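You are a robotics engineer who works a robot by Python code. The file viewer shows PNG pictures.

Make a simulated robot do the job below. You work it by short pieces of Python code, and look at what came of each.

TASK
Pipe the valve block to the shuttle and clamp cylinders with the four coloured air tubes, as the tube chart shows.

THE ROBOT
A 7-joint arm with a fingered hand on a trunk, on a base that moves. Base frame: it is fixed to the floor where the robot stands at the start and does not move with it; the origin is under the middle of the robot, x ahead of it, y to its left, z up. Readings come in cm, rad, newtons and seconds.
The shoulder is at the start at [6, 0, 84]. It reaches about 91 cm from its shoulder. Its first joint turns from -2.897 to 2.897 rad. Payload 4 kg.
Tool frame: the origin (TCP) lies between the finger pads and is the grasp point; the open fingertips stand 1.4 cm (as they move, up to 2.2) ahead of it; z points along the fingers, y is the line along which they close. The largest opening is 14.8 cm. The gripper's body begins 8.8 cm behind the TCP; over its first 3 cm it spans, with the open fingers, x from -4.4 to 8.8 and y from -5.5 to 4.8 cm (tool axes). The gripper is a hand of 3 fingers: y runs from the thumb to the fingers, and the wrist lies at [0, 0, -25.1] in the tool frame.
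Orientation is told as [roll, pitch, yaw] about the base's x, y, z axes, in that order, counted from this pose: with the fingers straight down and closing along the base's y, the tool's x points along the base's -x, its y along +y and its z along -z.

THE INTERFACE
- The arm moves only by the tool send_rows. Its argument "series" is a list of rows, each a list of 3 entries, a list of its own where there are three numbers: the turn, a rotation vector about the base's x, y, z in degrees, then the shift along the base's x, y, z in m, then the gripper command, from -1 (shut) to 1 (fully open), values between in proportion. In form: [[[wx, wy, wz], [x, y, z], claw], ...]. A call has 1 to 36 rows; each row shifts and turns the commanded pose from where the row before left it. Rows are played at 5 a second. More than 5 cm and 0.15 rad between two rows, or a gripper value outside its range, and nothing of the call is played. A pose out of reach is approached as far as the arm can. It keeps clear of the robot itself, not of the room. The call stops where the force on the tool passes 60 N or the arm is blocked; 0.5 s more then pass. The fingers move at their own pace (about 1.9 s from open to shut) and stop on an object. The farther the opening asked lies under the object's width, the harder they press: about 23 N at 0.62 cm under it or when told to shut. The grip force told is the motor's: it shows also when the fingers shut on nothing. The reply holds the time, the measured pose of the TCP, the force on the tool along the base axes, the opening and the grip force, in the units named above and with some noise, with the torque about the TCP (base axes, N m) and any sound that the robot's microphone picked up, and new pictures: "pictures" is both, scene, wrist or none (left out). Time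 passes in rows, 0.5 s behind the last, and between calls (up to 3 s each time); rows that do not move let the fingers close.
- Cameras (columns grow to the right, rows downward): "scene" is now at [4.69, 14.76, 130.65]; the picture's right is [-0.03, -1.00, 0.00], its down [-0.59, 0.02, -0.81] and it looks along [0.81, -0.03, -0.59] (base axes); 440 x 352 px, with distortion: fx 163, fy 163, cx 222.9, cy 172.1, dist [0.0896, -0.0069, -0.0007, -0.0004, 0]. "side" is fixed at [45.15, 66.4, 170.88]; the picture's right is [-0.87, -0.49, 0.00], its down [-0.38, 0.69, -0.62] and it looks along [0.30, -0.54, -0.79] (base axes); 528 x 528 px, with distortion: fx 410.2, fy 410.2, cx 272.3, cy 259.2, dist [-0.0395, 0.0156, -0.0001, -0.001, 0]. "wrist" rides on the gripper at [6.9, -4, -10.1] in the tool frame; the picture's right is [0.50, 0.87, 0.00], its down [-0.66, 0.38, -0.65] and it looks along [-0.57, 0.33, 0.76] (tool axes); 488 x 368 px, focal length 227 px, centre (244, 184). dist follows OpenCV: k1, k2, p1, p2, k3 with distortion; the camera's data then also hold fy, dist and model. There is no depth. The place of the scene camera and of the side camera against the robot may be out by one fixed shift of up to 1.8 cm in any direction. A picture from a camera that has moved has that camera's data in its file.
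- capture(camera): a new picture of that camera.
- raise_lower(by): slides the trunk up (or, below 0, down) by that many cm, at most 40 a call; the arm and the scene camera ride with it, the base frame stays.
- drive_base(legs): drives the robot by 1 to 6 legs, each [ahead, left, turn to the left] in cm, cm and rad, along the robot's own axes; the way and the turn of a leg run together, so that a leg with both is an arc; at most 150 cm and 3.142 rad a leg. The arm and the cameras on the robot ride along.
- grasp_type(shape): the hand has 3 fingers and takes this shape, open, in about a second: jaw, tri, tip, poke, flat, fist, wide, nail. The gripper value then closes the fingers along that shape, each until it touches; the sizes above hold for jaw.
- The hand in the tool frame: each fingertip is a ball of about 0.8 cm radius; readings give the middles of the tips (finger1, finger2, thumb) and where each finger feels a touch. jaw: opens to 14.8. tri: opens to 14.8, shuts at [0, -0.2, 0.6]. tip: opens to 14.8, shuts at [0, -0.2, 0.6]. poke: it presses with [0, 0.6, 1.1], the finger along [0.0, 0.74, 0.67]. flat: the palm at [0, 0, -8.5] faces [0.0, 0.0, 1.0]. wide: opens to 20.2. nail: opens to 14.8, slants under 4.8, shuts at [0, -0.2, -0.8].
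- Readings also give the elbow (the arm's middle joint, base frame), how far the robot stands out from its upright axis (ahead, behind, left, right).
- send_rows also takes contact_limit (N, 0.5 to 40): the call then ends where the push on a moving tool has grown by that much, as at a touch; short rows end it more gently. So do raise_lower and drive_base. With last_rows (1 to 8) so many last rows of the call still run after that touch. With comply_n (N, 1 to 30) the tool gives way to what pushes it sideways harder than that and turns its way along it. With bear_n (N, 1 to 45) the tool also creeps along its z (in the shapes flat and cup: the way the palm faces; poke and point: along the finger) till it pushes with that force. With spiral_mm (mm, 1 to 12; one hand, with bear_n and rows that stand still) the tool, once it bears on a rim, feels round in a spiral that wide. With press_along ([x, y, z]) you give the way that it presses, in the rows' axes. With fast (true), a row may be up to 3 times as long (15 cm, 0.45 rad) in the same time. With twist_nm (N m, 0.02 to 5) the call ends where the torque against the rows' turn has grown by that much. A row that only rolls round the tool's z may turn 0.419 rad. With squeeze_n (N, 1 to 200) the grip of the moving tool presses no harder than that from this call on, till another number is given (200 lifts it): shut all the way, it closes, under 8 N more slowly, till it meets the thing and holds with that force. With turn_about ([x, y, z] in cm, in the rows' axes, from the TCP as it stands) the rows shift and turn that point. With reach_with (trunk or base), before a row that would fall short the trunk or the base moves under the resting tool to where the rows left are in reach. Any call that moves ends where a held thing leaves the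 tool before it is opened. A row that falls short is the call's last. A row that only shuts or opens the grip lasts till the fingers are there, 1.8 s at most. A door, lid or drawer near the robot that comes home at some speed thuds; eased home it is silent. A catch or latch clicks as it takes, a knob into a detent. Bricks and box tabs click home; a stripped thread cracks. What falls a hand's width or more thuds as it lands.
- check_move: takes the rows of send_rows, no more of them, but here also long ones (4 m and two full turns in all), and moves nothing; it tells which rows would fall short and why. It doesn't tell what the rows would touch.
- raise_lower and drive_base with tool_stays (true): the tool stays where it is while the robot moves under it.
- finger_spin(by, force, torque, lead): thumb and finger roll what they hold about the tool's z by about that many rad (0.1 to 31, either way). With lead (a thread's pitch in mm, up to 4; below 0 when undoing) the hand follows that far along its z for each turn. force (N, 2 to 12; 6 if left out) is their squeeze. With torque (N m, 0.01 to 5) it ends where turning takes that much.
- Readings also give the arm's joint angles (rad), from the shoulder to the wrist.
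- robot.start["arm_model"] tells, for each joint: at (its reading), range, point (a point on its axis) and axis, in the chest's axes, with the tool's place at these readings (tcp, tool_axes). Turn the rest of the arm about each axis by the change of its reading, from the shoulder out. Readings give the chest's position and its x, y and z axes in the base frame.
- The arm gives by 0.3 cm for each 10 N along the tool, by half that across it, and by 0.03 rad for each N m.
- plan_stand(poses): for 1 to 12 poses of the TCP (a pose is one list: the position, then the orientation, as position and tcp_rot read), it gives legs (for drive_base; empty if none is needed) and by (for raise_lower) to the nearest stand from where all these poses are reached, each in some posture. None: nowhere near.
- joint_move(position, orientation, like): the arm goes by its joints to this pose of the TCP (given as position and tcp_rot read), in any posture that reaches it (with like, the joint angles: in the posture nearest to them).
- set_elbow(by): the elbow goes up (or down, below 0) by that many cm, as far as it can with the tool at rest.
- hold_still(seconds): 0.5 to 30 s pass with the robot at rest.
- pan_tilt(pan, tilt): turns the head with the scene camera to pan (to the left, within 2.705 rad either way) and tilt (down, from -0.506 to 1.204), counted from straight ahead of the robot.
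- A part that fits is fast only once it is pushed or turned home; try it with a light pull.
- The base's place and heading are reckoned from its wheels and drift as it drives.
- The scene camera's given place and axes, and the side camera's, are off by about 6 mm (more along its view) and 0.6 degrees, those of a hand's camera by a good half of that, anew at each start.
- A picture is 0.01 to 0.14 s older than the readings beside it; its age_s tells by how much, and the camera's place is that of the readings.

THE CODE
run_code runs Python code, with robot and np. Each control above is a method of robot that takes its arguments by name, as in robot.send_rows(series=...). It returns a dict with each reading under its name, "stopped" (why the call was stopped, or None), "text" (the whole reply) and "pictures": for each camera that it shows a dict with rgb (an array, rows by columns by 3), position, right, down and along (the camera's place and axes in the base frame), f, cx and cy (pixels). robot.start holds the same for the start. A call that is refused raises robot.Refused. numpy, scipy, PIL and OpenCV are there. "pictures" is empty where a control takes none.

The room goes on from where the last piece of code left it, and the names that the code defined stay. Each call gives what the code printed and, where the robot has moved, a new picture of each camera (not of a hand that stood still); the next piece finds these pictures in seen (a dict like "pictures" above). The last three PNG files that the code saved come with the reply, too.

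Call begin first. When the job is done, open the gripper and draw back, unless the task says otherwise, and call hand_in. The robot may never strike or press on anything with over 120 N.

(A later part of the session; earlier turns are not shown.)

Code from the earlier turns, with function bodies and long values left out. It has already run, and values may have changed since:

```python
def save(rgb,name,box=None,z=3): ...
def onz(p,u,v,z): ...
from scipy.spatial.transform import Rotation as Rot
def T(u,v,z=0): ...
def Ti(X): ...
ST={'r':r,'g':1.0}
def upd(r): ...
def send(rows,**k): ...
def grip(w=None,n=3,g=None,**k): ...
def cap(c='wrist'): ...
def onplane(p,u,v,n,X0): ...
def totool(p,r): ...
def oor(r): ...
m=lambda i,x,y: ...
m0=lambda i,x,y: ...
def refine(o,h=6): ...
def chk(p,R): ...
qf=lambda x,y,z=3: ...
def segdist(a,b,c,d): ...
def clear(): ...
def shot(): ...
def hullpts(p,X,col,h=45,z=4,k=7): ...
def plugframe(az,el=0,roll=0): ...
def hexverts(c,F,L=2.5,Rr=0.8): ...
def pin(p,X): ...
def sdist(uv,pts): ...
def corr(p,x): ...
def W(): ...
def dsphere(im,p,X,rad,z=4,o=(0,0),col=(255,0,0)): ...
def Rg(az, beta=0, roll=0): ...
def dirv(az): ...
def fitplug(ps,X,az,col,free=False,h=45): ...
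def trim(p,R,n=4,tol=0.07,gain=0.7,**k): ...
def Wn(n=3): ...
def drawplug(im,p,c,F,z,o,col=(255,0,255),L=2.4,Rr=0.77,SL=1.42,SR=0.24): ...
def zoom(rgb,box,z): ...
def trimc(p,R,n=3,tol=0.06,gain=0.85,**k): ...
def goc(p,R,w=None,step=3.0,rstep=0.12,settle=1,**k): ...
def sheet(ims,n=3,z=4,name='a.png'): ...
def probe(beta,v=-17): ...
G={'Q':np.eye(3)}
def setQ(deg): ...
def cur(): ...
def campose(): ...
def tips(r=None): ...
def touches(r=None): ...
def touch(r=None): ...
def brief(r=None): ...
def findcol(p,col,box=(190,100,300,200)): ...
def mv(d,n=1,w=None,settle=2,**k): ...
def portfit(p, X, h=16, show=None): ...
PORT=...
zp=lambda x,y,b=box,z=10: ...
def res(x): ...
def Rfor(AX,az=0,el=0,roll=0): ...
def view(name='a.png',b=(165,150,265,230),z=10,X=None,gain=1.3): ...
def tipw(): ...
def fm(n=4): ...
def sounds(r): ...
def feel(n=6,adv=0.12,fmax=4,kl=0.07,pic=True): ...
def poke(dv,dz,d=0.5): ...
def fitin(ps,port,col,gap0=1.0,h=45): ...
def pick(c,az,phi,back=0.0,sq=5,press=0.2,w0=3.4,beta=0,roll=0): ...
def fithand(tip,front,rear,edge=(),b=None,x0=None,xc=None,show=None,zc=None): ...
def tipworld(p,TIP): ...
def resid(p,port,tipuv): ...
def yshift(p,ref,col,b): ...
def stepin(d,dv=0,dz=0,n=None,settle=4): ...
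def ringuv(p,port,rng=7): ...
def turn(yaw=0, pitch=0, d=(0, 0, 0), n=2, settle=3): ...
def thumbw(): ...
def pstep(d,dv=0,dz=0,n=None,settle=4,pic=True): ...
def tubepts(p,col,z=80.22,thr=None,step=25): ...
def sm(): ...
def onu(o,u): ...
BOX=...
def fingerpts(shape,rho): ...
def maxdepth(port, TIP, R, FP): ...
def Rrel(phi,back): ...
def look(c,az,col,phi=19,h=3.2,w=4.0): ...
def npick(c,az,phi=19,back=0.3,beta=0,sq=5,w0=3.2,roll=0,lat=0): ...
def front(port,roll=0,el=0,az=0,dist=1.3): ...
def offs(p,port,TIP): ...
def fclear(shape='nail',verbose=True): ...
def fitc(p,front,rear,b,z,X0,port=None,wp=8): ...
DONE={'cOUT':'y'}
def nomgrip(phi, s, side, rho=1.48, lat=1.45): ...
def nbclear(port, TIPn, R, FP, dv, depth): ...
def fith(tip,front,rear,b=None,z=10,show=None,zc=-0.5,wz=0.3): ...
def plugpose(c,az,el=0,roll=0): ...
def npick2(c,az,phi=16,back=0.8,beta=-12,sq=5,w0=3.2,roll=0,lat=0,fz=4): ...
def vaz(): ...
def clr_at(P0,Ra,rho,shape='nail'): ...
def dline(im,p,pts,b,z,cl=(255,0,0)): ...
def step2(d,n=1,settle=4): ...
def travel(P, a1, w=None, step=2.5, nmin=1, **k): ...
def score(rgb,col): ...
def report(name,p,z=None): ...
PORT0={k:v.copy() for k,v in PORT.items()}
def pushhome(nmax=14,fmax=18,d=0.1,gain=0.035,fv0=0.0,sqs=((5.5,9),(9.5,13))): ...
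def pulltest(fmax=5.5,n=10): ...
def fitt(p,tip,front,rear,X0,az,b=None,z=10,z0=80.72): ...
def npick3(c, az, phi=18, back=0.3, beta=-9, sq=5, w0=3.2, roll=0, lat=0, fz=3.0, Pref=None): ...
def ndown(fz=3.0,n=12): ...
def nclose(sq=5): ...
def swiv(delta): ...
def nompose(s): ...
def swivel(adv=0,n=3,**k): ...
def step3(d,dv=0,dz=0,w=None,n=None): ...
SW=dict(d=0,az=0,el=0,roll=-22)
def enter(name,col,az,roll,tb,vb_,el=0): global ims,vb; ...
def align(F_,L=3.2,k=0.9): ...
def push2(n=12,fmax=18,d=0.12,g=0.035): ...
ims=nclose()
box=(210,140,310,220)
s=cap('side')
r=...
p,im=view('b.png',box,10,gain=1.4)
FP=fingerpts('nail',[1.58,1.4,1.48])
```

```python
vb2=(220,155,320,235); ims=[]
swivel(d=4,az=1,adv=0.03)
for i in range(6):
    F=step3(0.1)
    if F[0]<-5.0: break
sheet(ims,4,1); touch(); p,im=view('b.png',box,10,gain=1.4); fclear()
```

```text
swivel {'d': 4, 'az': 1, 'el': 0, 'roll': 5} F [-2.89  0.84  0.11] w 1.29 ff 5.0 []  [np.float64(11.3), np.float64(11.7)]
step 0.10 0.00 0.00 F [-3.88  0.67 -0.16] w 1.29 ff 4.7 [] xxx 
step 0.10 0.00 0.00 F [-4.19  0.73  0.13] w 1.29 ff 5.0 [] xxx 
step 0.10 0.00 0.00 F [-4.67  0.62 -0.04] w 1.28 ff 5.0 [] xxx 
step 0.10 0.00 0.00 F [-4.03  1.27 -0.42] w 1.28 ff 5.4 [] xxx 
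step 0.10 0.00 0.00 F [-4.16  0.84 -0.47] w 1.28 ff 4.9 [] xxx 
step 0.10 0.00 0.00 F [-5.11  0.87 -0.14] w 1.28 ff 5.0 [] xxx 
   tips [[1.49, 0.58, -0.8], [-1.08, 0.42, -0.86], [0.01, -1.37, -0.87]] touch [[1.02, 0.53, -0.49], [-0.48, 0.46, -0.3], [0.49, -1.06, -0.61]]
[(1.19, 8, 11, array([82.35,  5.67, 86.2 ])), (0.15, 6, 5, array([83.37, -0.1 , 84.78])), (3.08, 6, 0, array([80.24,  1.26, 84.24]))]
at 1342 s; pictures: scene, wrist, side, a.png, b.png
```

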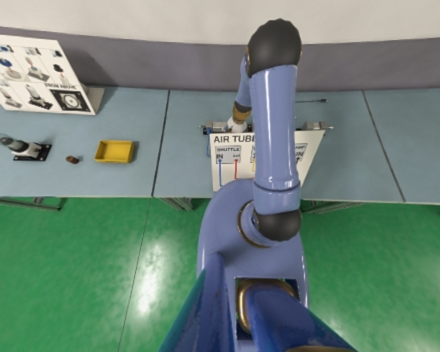

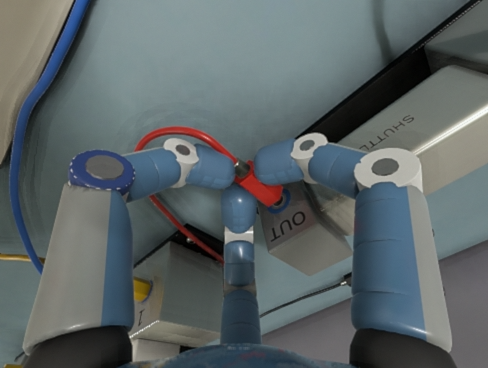

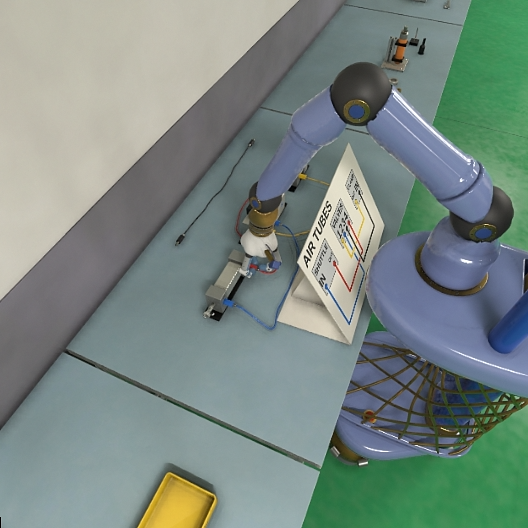

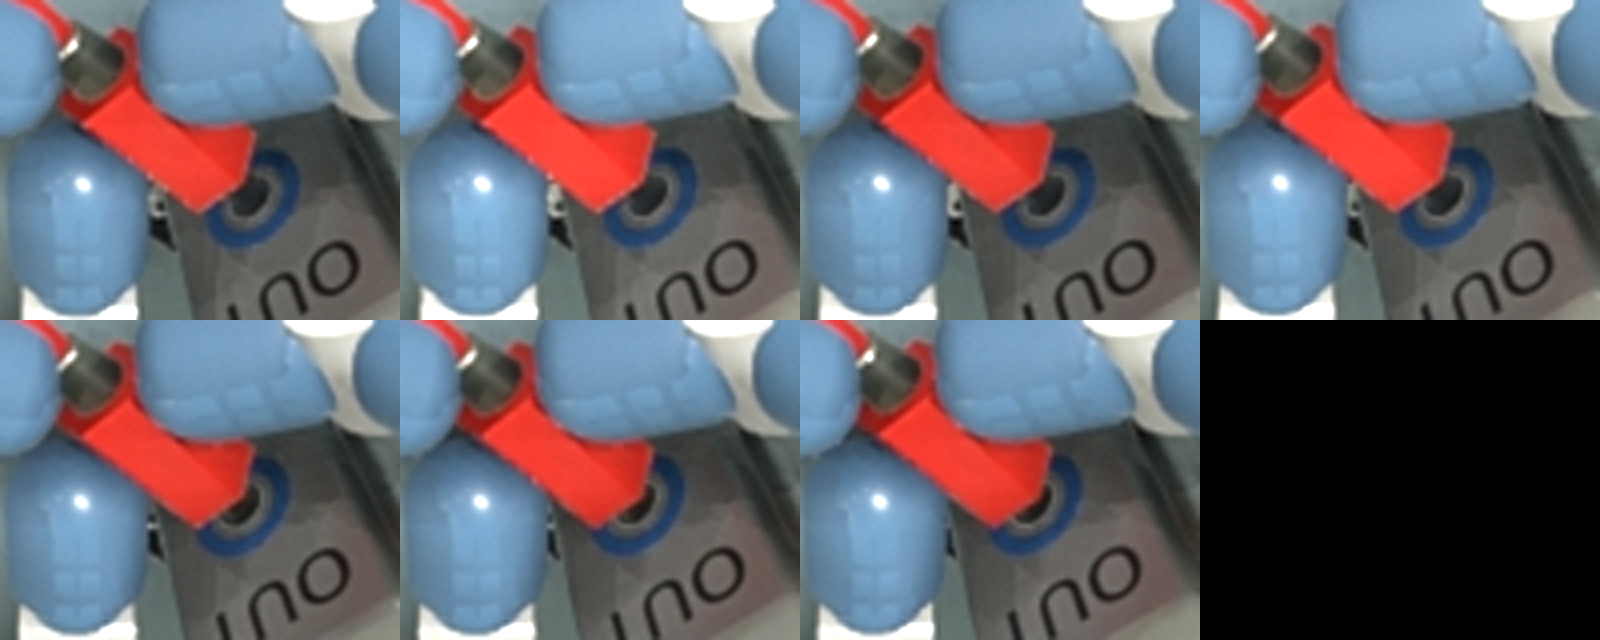

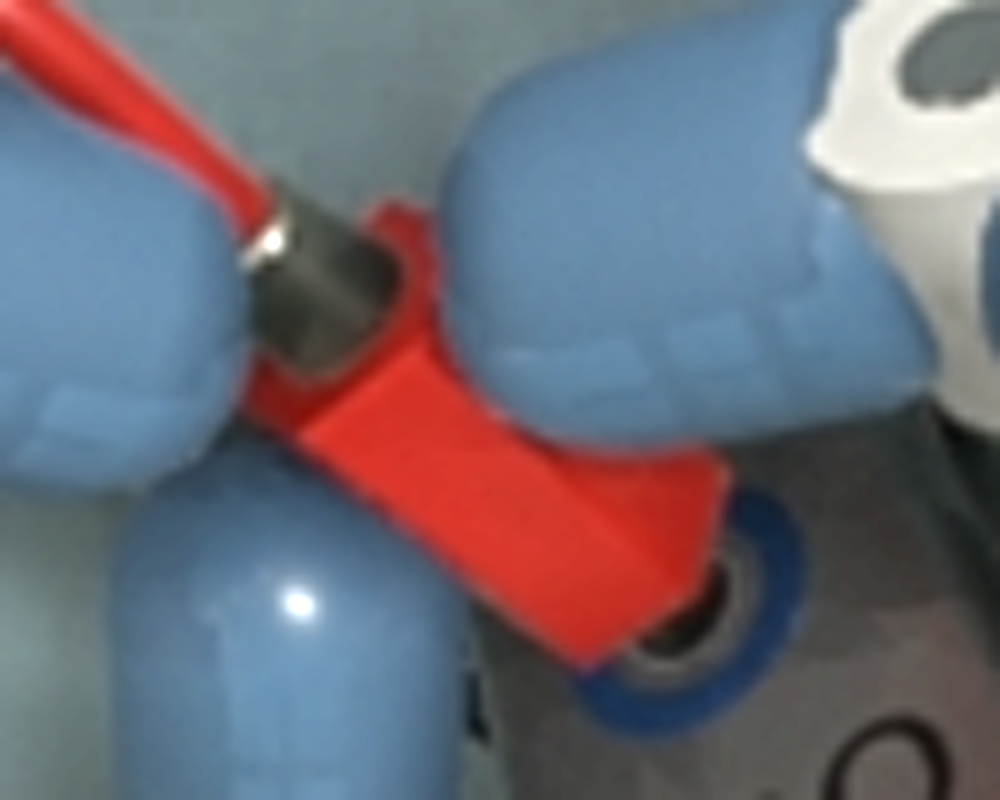

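```python
fr=[(732,470),(692,590),(585,675)]; rr_=[(423,345),(300,437),(235,402),(385,200)]
c_,F_=fitc(p,fr,rr_,box,10,PORT['sOUT']-T(2.0,0,0),PORT['sOUT'])
TIP,AX=fith(None,fr,rr_,zc=-0.6,wz=1.5); SW.update(d=0,az=0)
dv,dz=align(F_); print(dv,dz); ims=[]
step3(0,dv,dz)
swivel(d=5,adv=0.05)
for i in range(3):
    F=step3(0.1)
    if F[0]<-6.5: break
sheet(ims,4,1); fclear()
```

```text
c [82.2   2.17 84.31] az,el,roll [-1.82  1.7  -0.84] +- [0.44 0.68 0.79] rms 0.34 gap 0.69
c [ 0.36  0.88 -0.75] yaw(+right) 11.3 pitch(+down) -7.4 roll -4.7 +- [0.04 0.03 0.06 0.44 0.58 0.69] rms 1.78 tip [-0.15  3.44 -1.09] s [3.14 2.79 4.74] lat [1.05 1.51 0.88]
-0.09136350159453238 0.08553216383845544
step 0.00 -0.09 0.09 F [-5.37  1.04 -0.3 ] w 1.28 ff 5.3 [] xxx 
swivel {'d': 5, 'az': 0, 'el': 0, 'roll': 5} F [-4.1   1.76  0.4 ] w 1.28 ff 5.1 []  [np.float64(11.6), np.float64(12.2)]
step 0.10 0.00 0.00 F [-6.    2.07 -0.46] w 1.28 ff 5.2 [] xxx 
step 0.10 0.00 0.00 F [-5.61  1.81 -0.21] w 1.27 ff 5.4 [] xxx 
step 0.10 0.00 0.00 F [-6.88  1.1  -0.02] w 1.27 ff 4.8 [] xxx 
[(0.53, 8, 11, array([83.03,  5.81, 86.35])), (0.05, 6, 5, array([83.55, -0.15, 84.91])), (2.79, 6, 0, array([80.53,  1.46, 84.38]))]
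at 1348 s; pictures: scene, wrist, side, a.png
```

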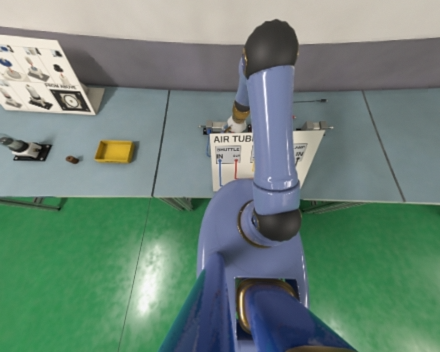

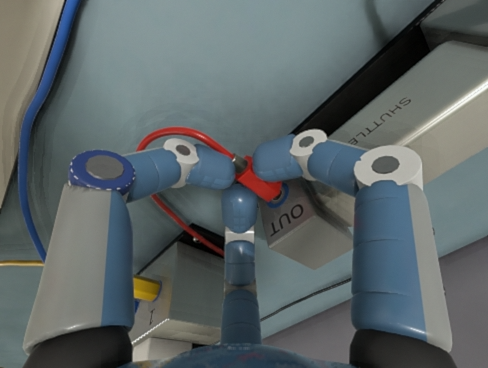

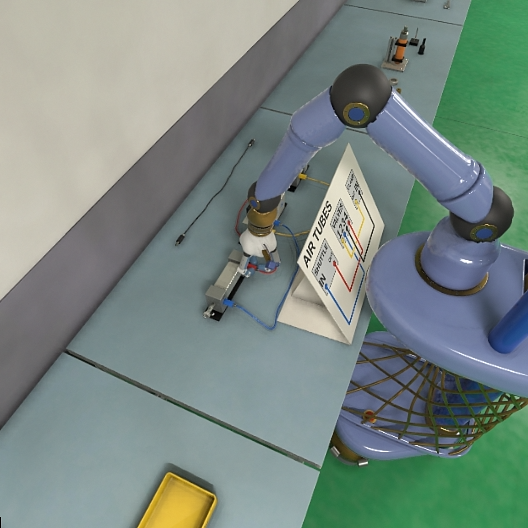

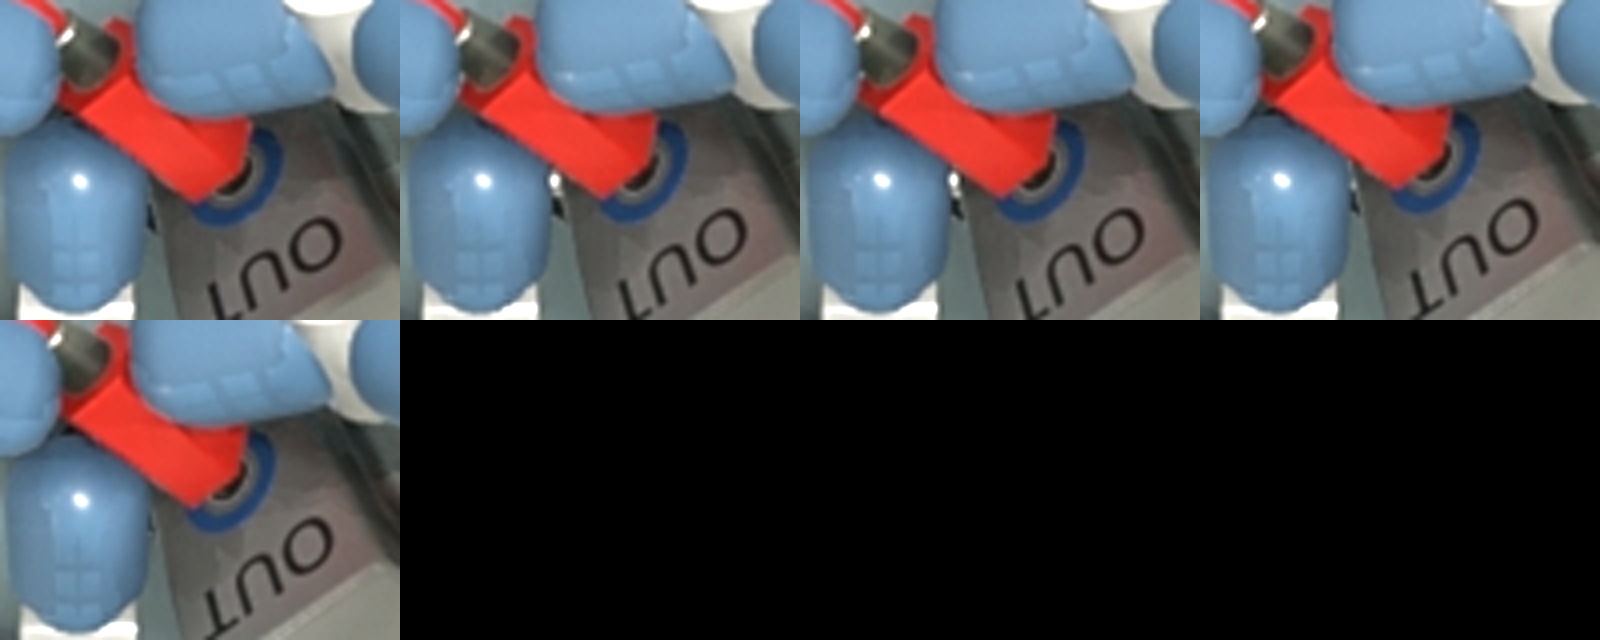

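```python
PB=np.array([0,0.45,-0.65])
def regrip(name,gap,phi,beta,roll,sq=7):
    global ims
    step3(-0.25,n=2)
    r=grip(1.9,n=4); brief()
    r=mv(T(-0.45,0,0),2,w=2.3); brief(); touch()
    sgn=1 if abs(G['Q'][0,0]-1)<1e-6 else -1
    R=Rg(0,beta,roll)@Rot.from_euler('z',np.radians(-sgn*phi)).as_matrix()
    tgt=PORT[name]-T(gap+2.38+0.65,0,0)-R@PB; print('move',Ti(tgt-campose()[0]))
    r=goc(tgt,R,step=0.3,rstep=0.04,settle=3); brief(); touch(); ims.append(view(None,vb2,4,gain=1.5)[1])
    r=grip(1.4,n=3,squeeze_n=sq); brief(); touch(); ims.append(view(None,vb2,4,gain=1.5)[1])
    r=grip(0.3,n=4); brief(); touch(); ims.append(view(None,vb2,4,gain=1.5)[1]); fclear()
P0,Ra=cur(); print(Ti(P0),vaz(),Ti(Ra[:,2]))
ims=[]; regrip('sOUT',0.57,7,-5,5); sheet(ims,4,1)
```

```text
[81.89  1.85 83.73] 12.520874204357883 [ 0.09  0.09 -0.99]
step -0.25 0.00 0.00 F [-2.84  1.89  0.28] w 1.22 ff 4.8 [] xxx 
uvz [81.91  1.77 83.58] F [-1.4   1.08  0.23] w 1.92 ff 0.0 clr 11.8 []
uvz [81.48  1.81 83.84] F [ 0.09 -0.19 -0.06] w 2.29 ff 0.1 clr 11.6 []
   tips [[1.73, 1.04, -0.76], [-1.72, 0.93, -0.82], [-0.03, -1.87, -0.72]] touch [None, None, None]
move [-1.39  0.5  -0.13]
uvz [80.14  2.19 83.62] F [ 0.64 -0.37  0.47] w 2.37 ff 0.1 clr 10.4 []
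   tips [[1.69, 0.87, -0.82], [-1.72, 0.93, -0.82], [0.05, -1.93, -0.91]] touch [None, None, None]
uvz [80.11  2.19 83.64] F [-0.49 -0.47  0.28] w 1.37 ff 0.1 clr 10.4 []
   tips [[1.22, 0.7, -0.88], [-1.29, 0.7, -0.93], [-0.04, -1.53, -0.8]] touch [None, [-0.66, 1.16, -0.49], None]
uvz [80.    2.26 83.59] F [-0.61 -0.22  0.21] w 0.42 ff 2.8 clr 10.3 []
   tips [[0.93, 0.49, -0.83], [-0.88, 0.45, -0.91], [0.01, -0.92, -0.91]] touch [[0.34, 0.48, -0.52], [-0.24, 0.63, -0.52], None]
[(2.1, 8, 13, array([81.53,  5.74, 86.91])), (1.64, 6, 8, array([81.89, -0.67, 84.99])), (4.19, 6, 0, array([79.13,  1.83, 84.3 ]))]
at 1357 s; pictures: scene, wrist, side, a.png
```

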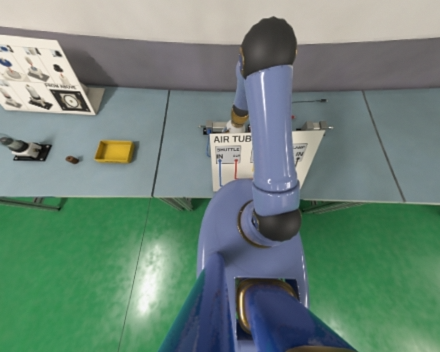

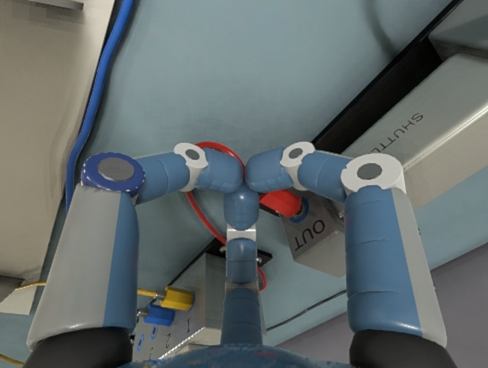

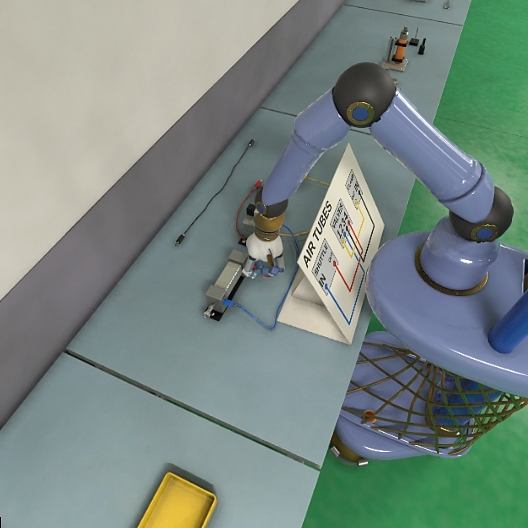

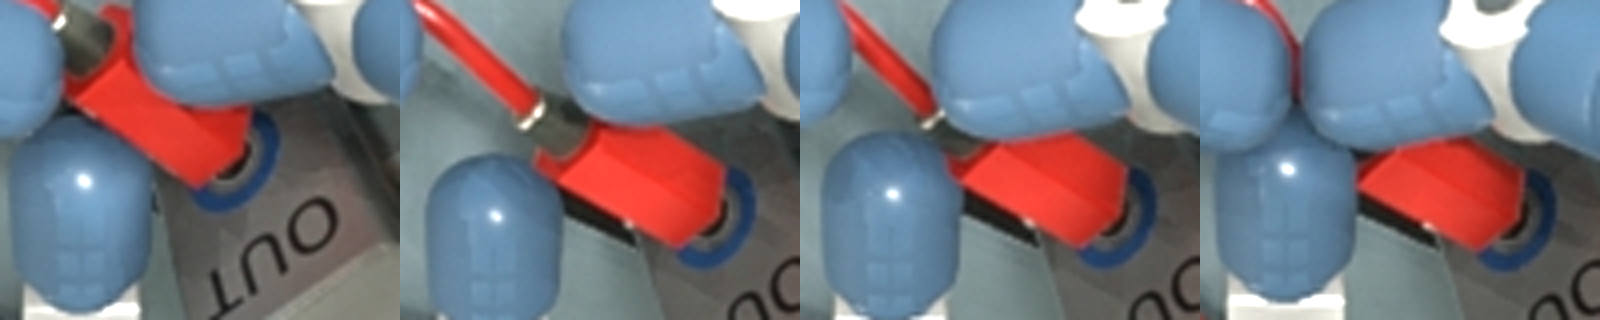

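```python
ims=[]; ok=push2(13); touch(); sheet(ims[-5:],5,1); fclear(); print(ok)
```

```text
step 0.12 0.00 0.00 F [-1.75 -0.18  0.08] w 0.36 ff 3.5 [] xx- 
step 0.12 0.00 0.00 F [-2.59 -0.34  0.72] w 0.36 ff 1.6 [] xx- 
step 0.12 0.00 0.03 F [-4.05 -0.26  0.49] w 0.36 ff 1.7 [] xx- 
step 0.12 0.00 0.00 F [-5.33 -0.19  0.07] w 0.33 ff 2.7 [] xx- 
step 0.12 0.00 0.00 F [-6.32 -0.39  0.18] w 0.32 ff 1.7 [] xx- 
step 0.12 0.00 0.00 F [-8.04 -0.54  0.88] w 0.29 ff 0.7 [] xx- 
step 0.12 -0.02 0.03 F [-9.74 -0.73  0.43] w 0.3 ff 0.7 [] xx- 
step 0.12 -0.03 0.00 F [-10.34  -0.18   0.43] w 0.3 ff 0.3 [] xx- 
step 0.12 0.00 0.00 F [-11.21  -0.85   1.  ] w 0.3 ff 0.3 [] xx- 
step 0.12 -0.03 0.04 F [-11.86   0.04   0.19] w 0.3 ff 0.6 [] xx- 
step 0.12 0.00 0.00 F [-12.97  -0.23   0.38] w 0.26 ff 0.4 [] xx- 
step 0.12 0.00 0.00 F [-12.41   0.05   0.56] w 0.43 ff 0.0 [] xx- stopped in row 4: the held thing left the tool; the commanded pose is now the measured one
step 0.12 0.00 0.02 F [-13.55  -1.5    2.1 ] w 0.29 ff 0.2 [] xx- 
   tips [[0.92, 0.41, -0.75], [-0.89, 0.3, -0.77], [0.02, -0.95, -0.81]] touch [[0.45, 0.71, -0.38], [-0.75, 0.85, -0.53], None]
[(1.55, 8, 12, array([82.05,  5.62, 86.7 ])), (1.09, 6, 8, array([82.43, -0.49, 85.16])), (3.65, 6, 0, array([79.67,  1.98, 84.49]))]
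False
at 1373 s; pictures: scene, wrist, side, a.png
```

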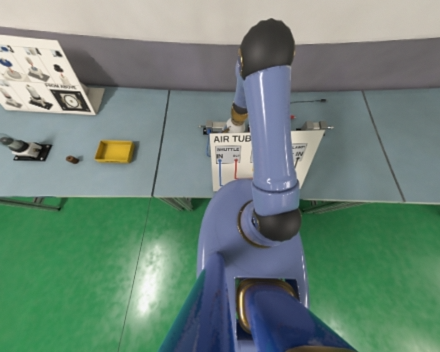

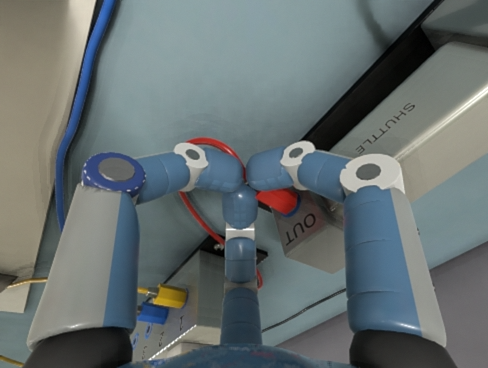

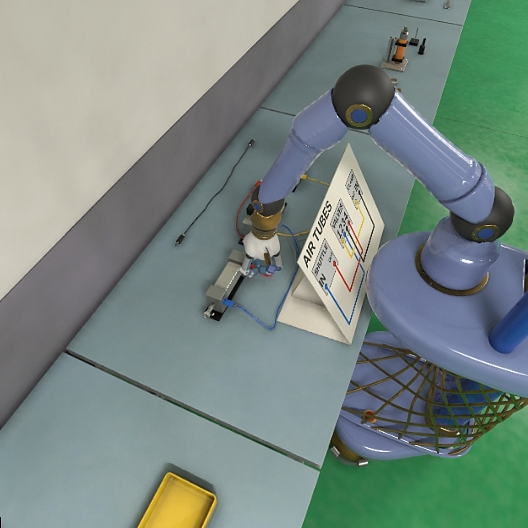

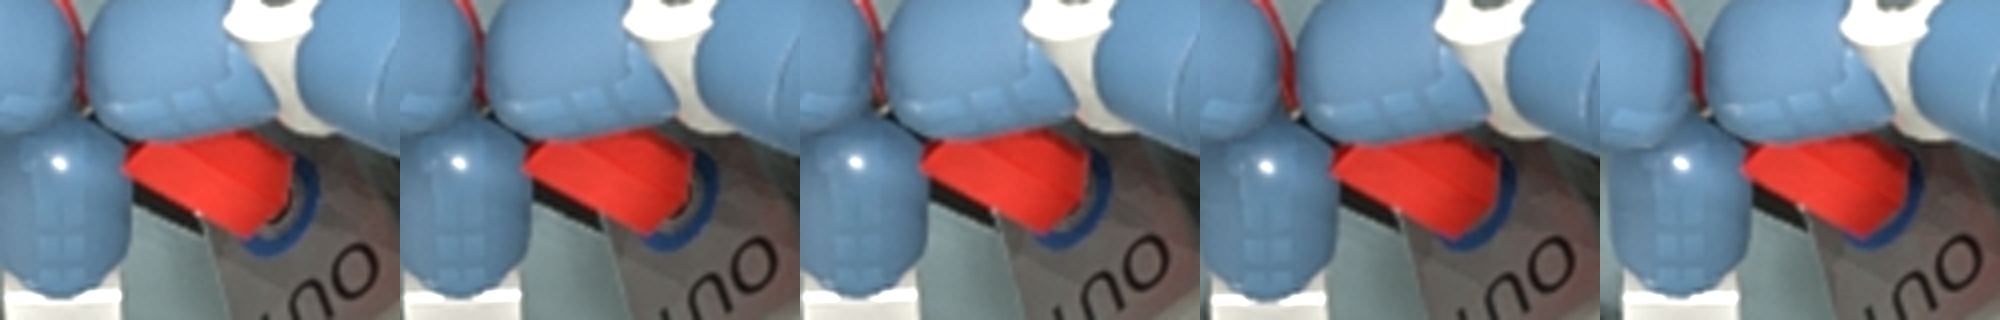

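```python
import inspect
ims=[]
ok=push2(4)
print(ok); fclear(); 
save(sheet(ims),'a.png') if False else None
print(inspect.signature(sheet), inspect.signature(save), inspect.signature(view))
```

```text
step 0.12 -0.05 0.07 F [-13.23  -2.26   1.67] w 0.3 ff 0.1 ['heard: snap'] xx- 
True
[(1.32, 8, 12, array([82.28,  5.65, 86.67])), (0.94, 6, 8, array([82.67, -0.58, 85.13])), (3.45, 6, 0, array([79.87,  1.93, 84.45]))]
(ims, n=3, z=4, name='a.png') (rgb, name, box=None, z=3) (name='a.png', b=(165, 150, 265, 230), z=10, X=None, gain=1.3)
at 1374 s; pictures: scene, wrist, side
```

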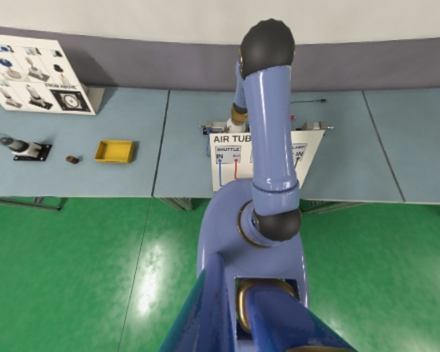

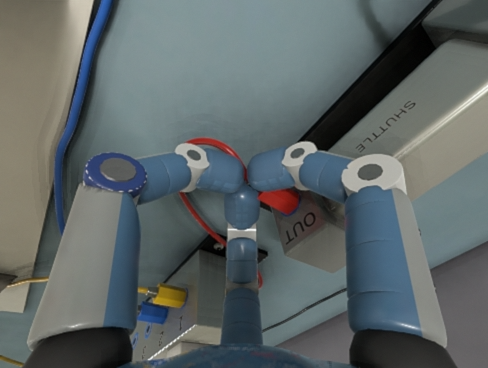

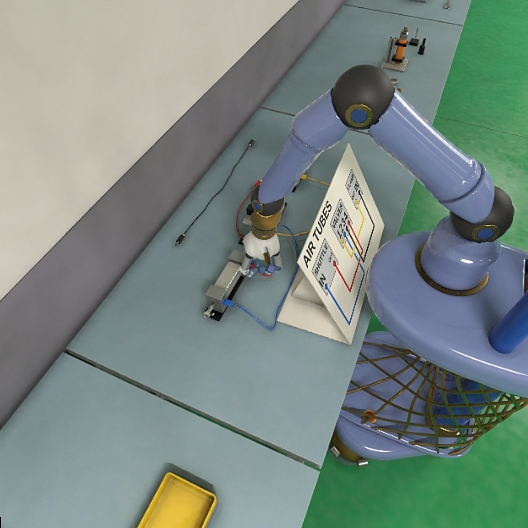

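```python
F=step3(0.08,-0.03,0.03)
r=mv(T(-0.3,0,0),2,settle=3); brief()
r=grip(2.4,n=4); brief(); touch()
view('b.png',(220,150,330,240),8)
```

```text
step 0.08 -0.03 0.03 F [-13.61  -2.74   0.89] w 0.3 ff 0.1 [] xx- 
uvz [80.65  2.17 83.8 ] F [-9.19 -3.07  1.7 ] w 0.27 ff 0.0 clr 11.0 []
uvz [80.47  2.   83.68] F [-3.23 -1.2  -0.9 ] w 2.34 ff 0.0 clr 10.8 []
   tips [[1.65, 1.04, -0.84], [-1.85, 1.05, -0.78], [-0.01, -1.95, -0.73]] touch [None, None, None]
at 1380 s; pictures: scene, wrist, side, b.png
```

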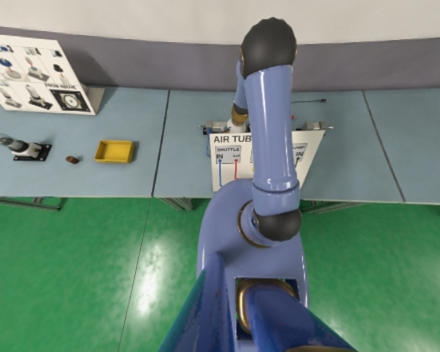

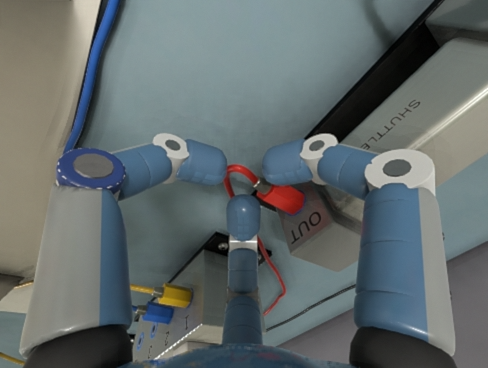

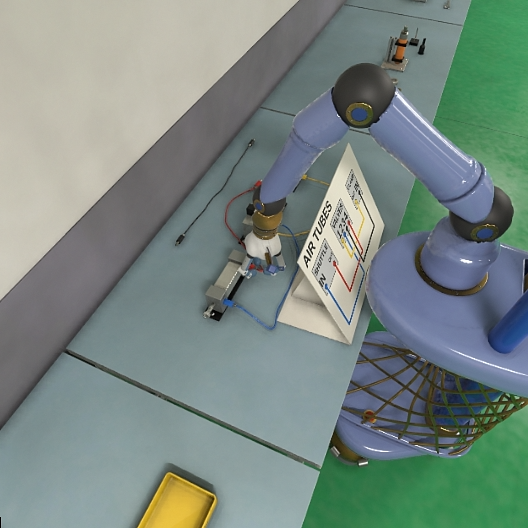

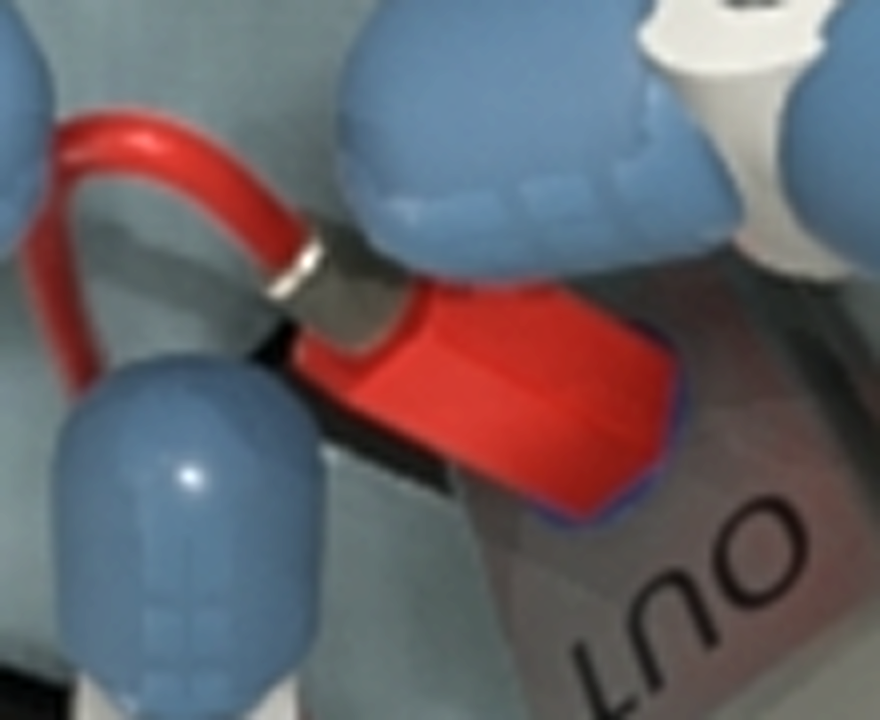

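```python
r=grip(2.5,n=2); brief()
r=mv(T(0.7,0,0),3,contact_limit=3); brief(); fclear()
r=grip(0.8,n=5,squeeze_n=6); brief(); touch()
pulltest(4.5,n=6)
```

```text
uvz [80.62  2.1  83.79] F [-1.47 -0.91 -0.46] w 2.41 ff 0.0 clr 10.9 []
uvz [81.36  2.21 83.68] F [-3.8 -0.7 -0.9] w 2.44 ff 0.1 clr 11.5 ['stopped in row 3: the force on the tool changed by as much as was aske']
[(0.59, 8, 11, array([82.96,  6.18, 86.25])), (0.54, 6, 3, array([83.05, -0.28, 84.6 ])), (4.12, 6, 0, array([79.2 ,  1.85, 84.21]))]
uvz [81.25  2.17 83.76] F [-1.97 -0.21  0.6 ] w 1.71 ff 5.5 clr 11.4 []
   tips [[1.22, 0.62, -0.8], [-1.34, 0.61, -0.92], [0.03, -1.72, -0.87]] touch [[0.79, 0.7, -0.42], [-0.68, 0.68, -0.42], None]
  pull [-0.08 -0.28  0.82] []
  pull [-1.71 -0.38  0.2 ] []
  pull [-1.04  0.42  0.17] []
  pull [0.66 0.37 0.37] []
  pull [2.55 0.37 0.81] []
  pull [3.13 0.18 1.22] []
at 1395 s; pictures: scene, wrist, side
```

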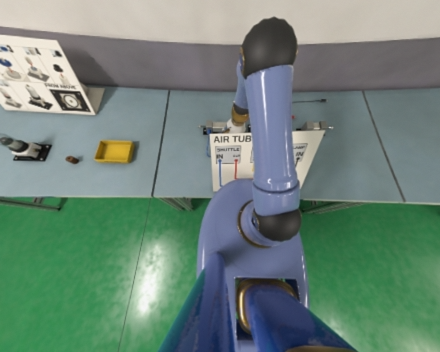

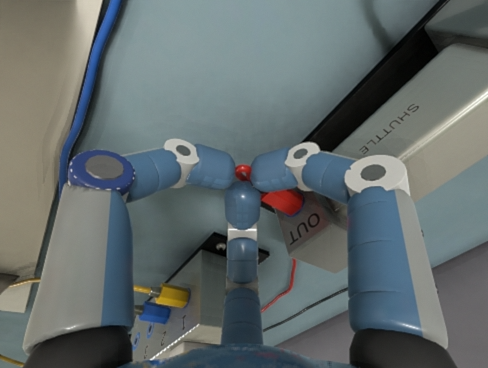

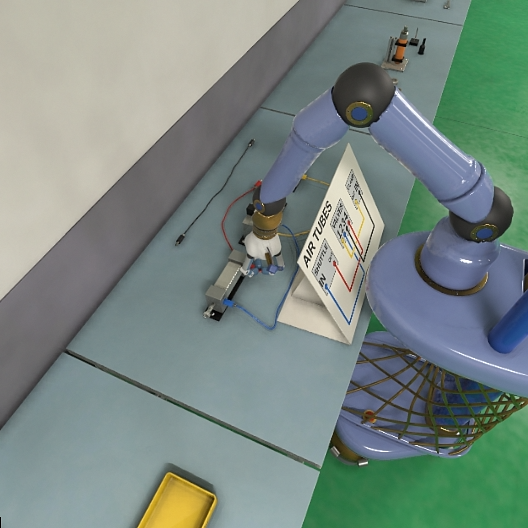

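```python
r=grip(2.8,n=4); brief(); touch(); fclear()
p,R=cur()
r=mv(-R[:,2]*3,6,contact_limit=3); brief(); ims=[sm()]
r=mv(-R[:,2]*5,5,contact_limit=3); brief(); print(clear(), r['joint angles'])
```

```text
uvz [80.38  2.19 83.71] F [0.58 0.07 0.04] w 2.67 ff 0.0 clr 10.8 []
   tips [[1.92, 1.13, -0.86], [-1.85, 1.03, -0.87], [-0.01, -2.17, -0.74]] touch [None, None, None]
[(1.4, 8, 11, array([82.16,  6.28, 86.47])), (1.31, 6, 5, array([82.47, -0.85, 84.95])), (5.06, 6, 0, array([78.26,  1.72, 84.39]))]
uvz [80.03  1.71 86.73] F [ 0.03  0.08 -0.02] w 2.67 ff 0.1 clr 10.9 []
uvz [79.69  1.4  91.71] F [-0.32 -0.31  0.12] w 2.67 ff 0.0 clr 11.0 []
[np.float64(30.4), np.float64(14.6), np.float64(11.0)] [-0.302, 0.571, -0.216, 2.023, 0.403, 0.497, -0.34]
at 1401 s; pictures: scene, wrist, side
```

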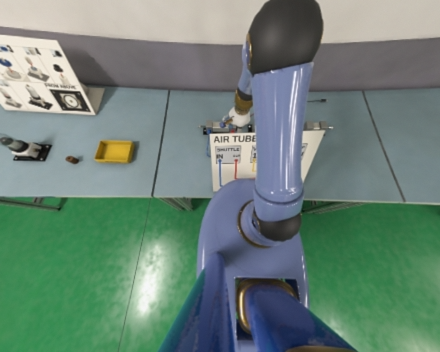

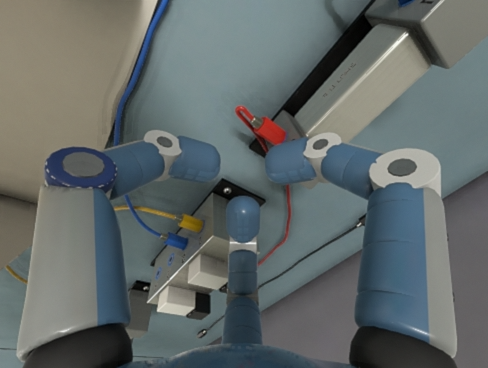

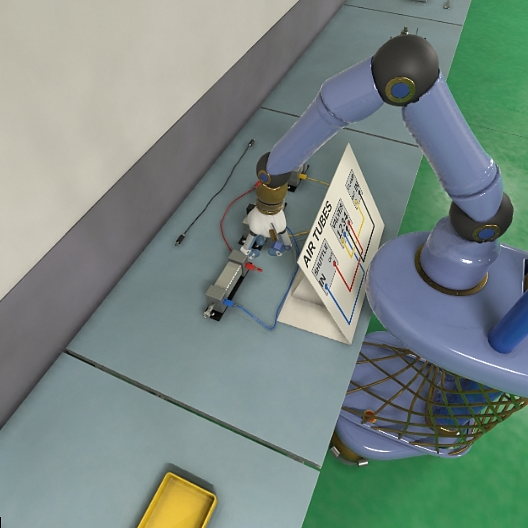

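```python
DONE['sOUT']='r'
print(ST['r']['text'])
```

```text
clock: 1400.9
position: [79.09, 9.9, 91.71]
tcp_rot: [0.096, 0.072, -1.34]
force: [0.5, 0.6, -0.4]
mean force: [-0.29, -0.34, 0.12]
wrist_torque: [0.02, 0.01, 0.0]
grip_width: 2.67
finger_force: 0.0
shape: nail
fingertips: [[1.92, 1.13, -0.86], [-1.85, 1.03, -0.87], [-0.01, -2.17, -0.74]]
joint angles: [-0.302, 0.571, -0.216, 2.023, 0.403, 0.497, -0.34]
elbow: [56.52, 5.75, 141.9]
joints allow a turn about the tool's z of: [4.014, -4.014]
trunk travel left (down, up): [-59.0, 0.0]
robot x, y, heading: [31.07, -2.38, 0.117]
stands out: [53.9, 30.7, 32.9, 27.7]
chest position: [31.01, -2.69, 115.47]
chest axes: [[0.9938, 0.1112, -0.0001], [-0.1112, 0.9938, -0.0001], [0.0001, 0.0001, 1.0]]
head pan, tilt: [-0.002, 1.199]
at 1401 s; pictures: none, as the robot has not moved
```

```python
setQ(0)
r=travel(T(82,-1,99),0,contact_limit=5)
r=travel(T(94,-3,97),-60,contact_limit=5)
upd(robot.grasp_type(shape='tip')); ST['g']=1.0
r=grip(0.3,n=6); brief(); touch()
def Rlean(az,lean): return Rot.from_rotvec(dirv(90)*np.radians(-lean)).as_matrix()@Rg(az)
r=goc(T(105,-4,90),Rlean(-60,25),step=2,settle=3,contact_limit=5); brief(); print(clear(),r['joint angles'])
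p=Wn(3); save(p['rgb'],'a.png',None,2)
```

```text
uvz [81.8  -0.78 99.04] F [ 0.06  0.22 -0.14] w 2.67 ff 0.0 clr 14.3 []
   [np.float64(31.0), np.float64(23.0), np.float64(14.3)] [-0.401, 0.52, -0.379, 1.82, 0.251, 0.843, -0.094] chest z 115.47
uvz [94.12 -2.85 97.06] F [0.16 0.11 0.19] w 2.67 ff 0.1 clr 24.4 []
   [np.float64(24.9), np.float64(24.4), np.float64(26.5)] [-0.372, 0.918, -0.581, 1.248, 0.503, 1.112, 0.806] chest z 115.5
uvz [94.13 -2.84 97.06] F [-0.02  0.    0.  ] w 0.32 ff 0.0 clr 24.4 []
   tips [[0.78, 0.38, 0.61], [-0.76, 0.49, 0.48], [0.02, -0.92, 0.49]] touch [None, None, None]
uvz [105.19  -3.78  90.02] F [-0.17 -0.25 -0.03] w 0.31 ff 0.0 clr 19.5 []
[np.float64(21.2), np.float64(19.5), np.float64(27.8)] [-0.276, 1.063, -0.44, 1.234, 0.677, 0.529, 0.661]
at 1424 s; pictures: scene, wrist, side, a.png
```

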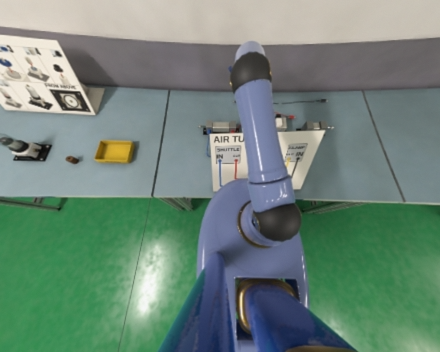

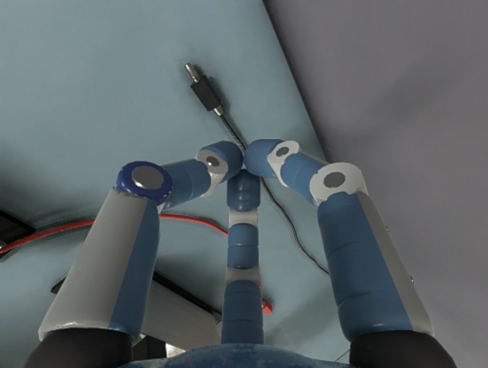

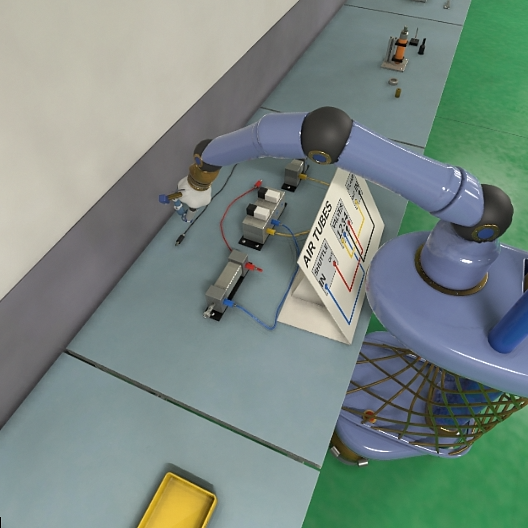

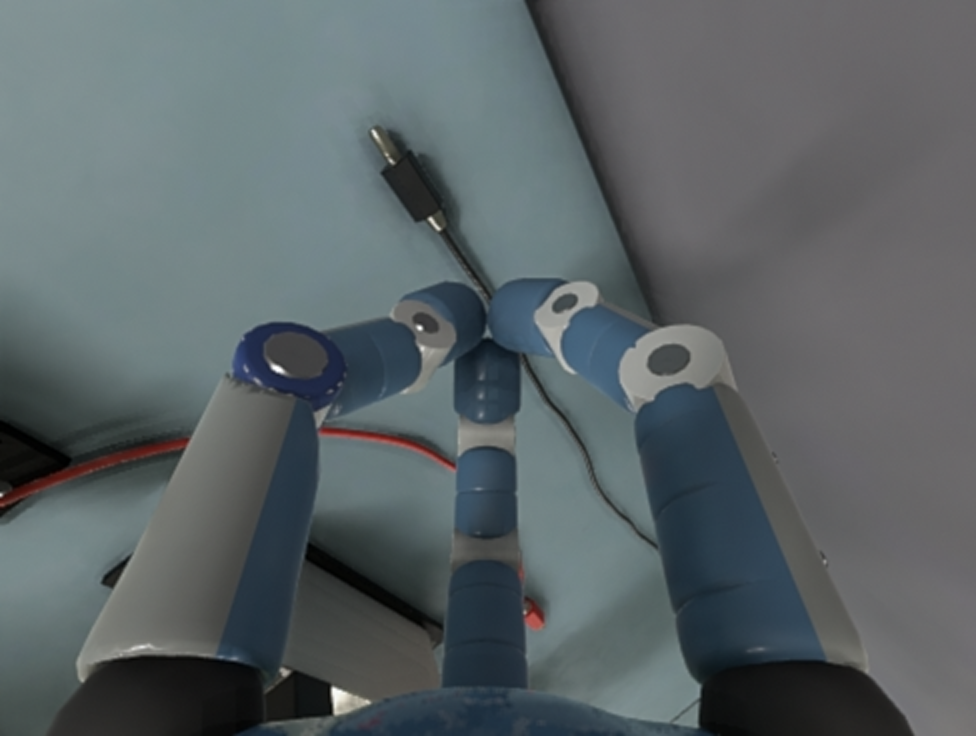

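```python
for nm,(x,y),z in [('tip',(375,130),80.7),('body',(411,187),80.75),('cone',(440,227),80.7),('tube1',(470,272),80.3),('tube2',(550,398),80.2),('tube3',(600,485),80.2),('edge1',(527,2),80),('edge2',(640,300),80),('red1',(130,450),80.2),('red2',(380,436),80.2),('redplug',(533,612),80.75)]:
    print(nm,Ti(onz(p,x/2-.25,y/2-.25,z)))
c,az=fitplug([p],onz(p,205,93,80.75),90,'k',h=22)
print(Ti(p['position']))
print(BOX)
```

```text
tip [107.26   1.21  80.7 ]
body [107.18  -1.2   80.75]
cone [107.25  -3.26  80.7 ]
tube1 [107.29  -5.97  80.3 ]
tube2 [107.06 -15.63  80.2 ]
tube3 [106.49 -25.26  80.2 ]
edge1 [115.26   1.46  80.  ]
edge2 [114.81 -14.18  80.  ]
red1 [90.69 -2.78 80.2 ]
red2 [ 98.43 -10.21  80.2 ]
redplug [ 96.3  -31.72  80.75]
plug [107.38  -1.57  80.75] az 94.3 el 0.0 roll -7.1 rms 4.08
[104.57   2.94 100.57]
[(84.1, 90, -25.3, -8.6, 80, 87.15), (84.45, 90, -14.55, -11.9, 87, 89.55), (84.45, 90, -22.1, -19.45, 87, 89.55), (84.05, 88.4, -38.65, -35.42, 80, 87.0), (84.05, 88.4, -45.48, -42.25, 80, 87.0), (84.45, 88, -42.3, -38.6, 82.6, 86.1), (84.15, 88.4, 0.6, 3.85, 80, 87.05), (84.15, 88.4, 13.0, 16.2, 80, 87.05), (84.5, 88, 3.8, 13.0, 82.6, 86.1), (85.7, 86.9, 16, 22, 83.7, 84.9)]
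at 1424 s; pictures: none, as the robot has not moved
```

```python
R=Rlean(-60,26)
r=goc(T(109.6,-3.8,84),R,step=1.5,settle=3,contact_limit=4); brief(); print(clear(),r['joint angles'])
trimc(T(109.6,-3.8,84),R,n=2)
r=goc(T(109.6,-3.8,82.1),R,step=0.5,settle=3,contact_limit=3); brief()
for i in range(8):
    r=mv([0,0,-0.12],1,settle=3); F=Ti(r['mean force']); print(r['position'][2],F,touches(r))
    if F[2]>0.8: break
```

```text
uvz [109.51  -3.53  83.86] F [ 0.04 -0.17  0.05] w 0.31 ff 0.1 clr 14.2 []
[np.float64(14.2), np.float64(14.2), np.float64(31.0)] [-0.218, 1.318, -0.449, 0.895, 0.67, 0.583, 0.745]
uvz [109.68  -3.75  82.22] F [-0.18  0.04 -0.45] w 0.31 ff 0.0 clr 12.8 []
81.96 [-0.21  0.28  0.35] [None, None, None]
81.85 [ 0.01  0.05 -0.08] [None, None, None]
81.72 [-0.18 -0.11 -0.25] [None, None, None]
81.69 [-0.02  0.16  0.95] [None, None, array([-0.45, -0.89,  1.39])]
at 1435 s; pictures: scene, wrist, side
```

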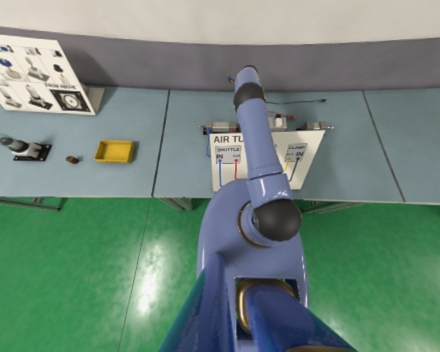

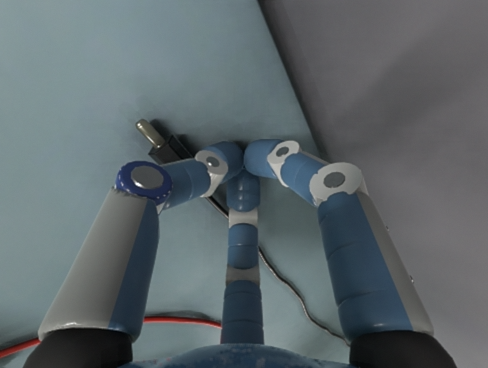

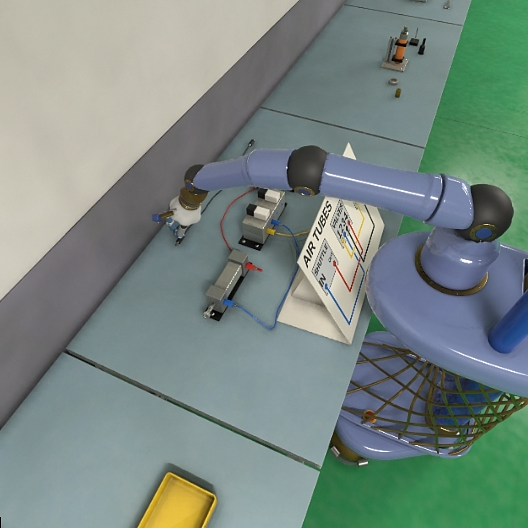

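```python
ims=[]
r=mv([0,0,0.05],1,settle=1)
def rake(du,dv,dlean,n):
    rv=dirv(90)*dlean
    r=send([[rv/n,T(du,dv,0)/100/n,ST['g']]]*n+[[[0,0,0],[0,0,0],ST['g']]]*2,contact_limit=5); brief(); print('   ',touches(r),clear()); ims.append(shot()['rgb'][60:260,100:360]); return r
rake(-2.5,0,2,5); rake(-2.5,0.3,3,5)
sheet(ims,2,2)
```

```text
uvz [107.01  -3.78  81.86] F [ 0.26 -0.27  0.47] w 0.32 ff 0.0 clr 14.4 []
    [None, None, None] [np.float64(15.1), np.float64(14.4), np.float64(29.2)]
uvz [104.75  -3.33  81.72] F [-0.14 -0.1   0.42] w 0.41 ff 0.1 clr 14.8 []
    [None, None, array([-0.5 , -1.07,  1.44])] [np.float64(16.1), np.float64(14.8), np.float64(28.2)]
at 1440 s; pictures: scene, wrist, side, a.png
```

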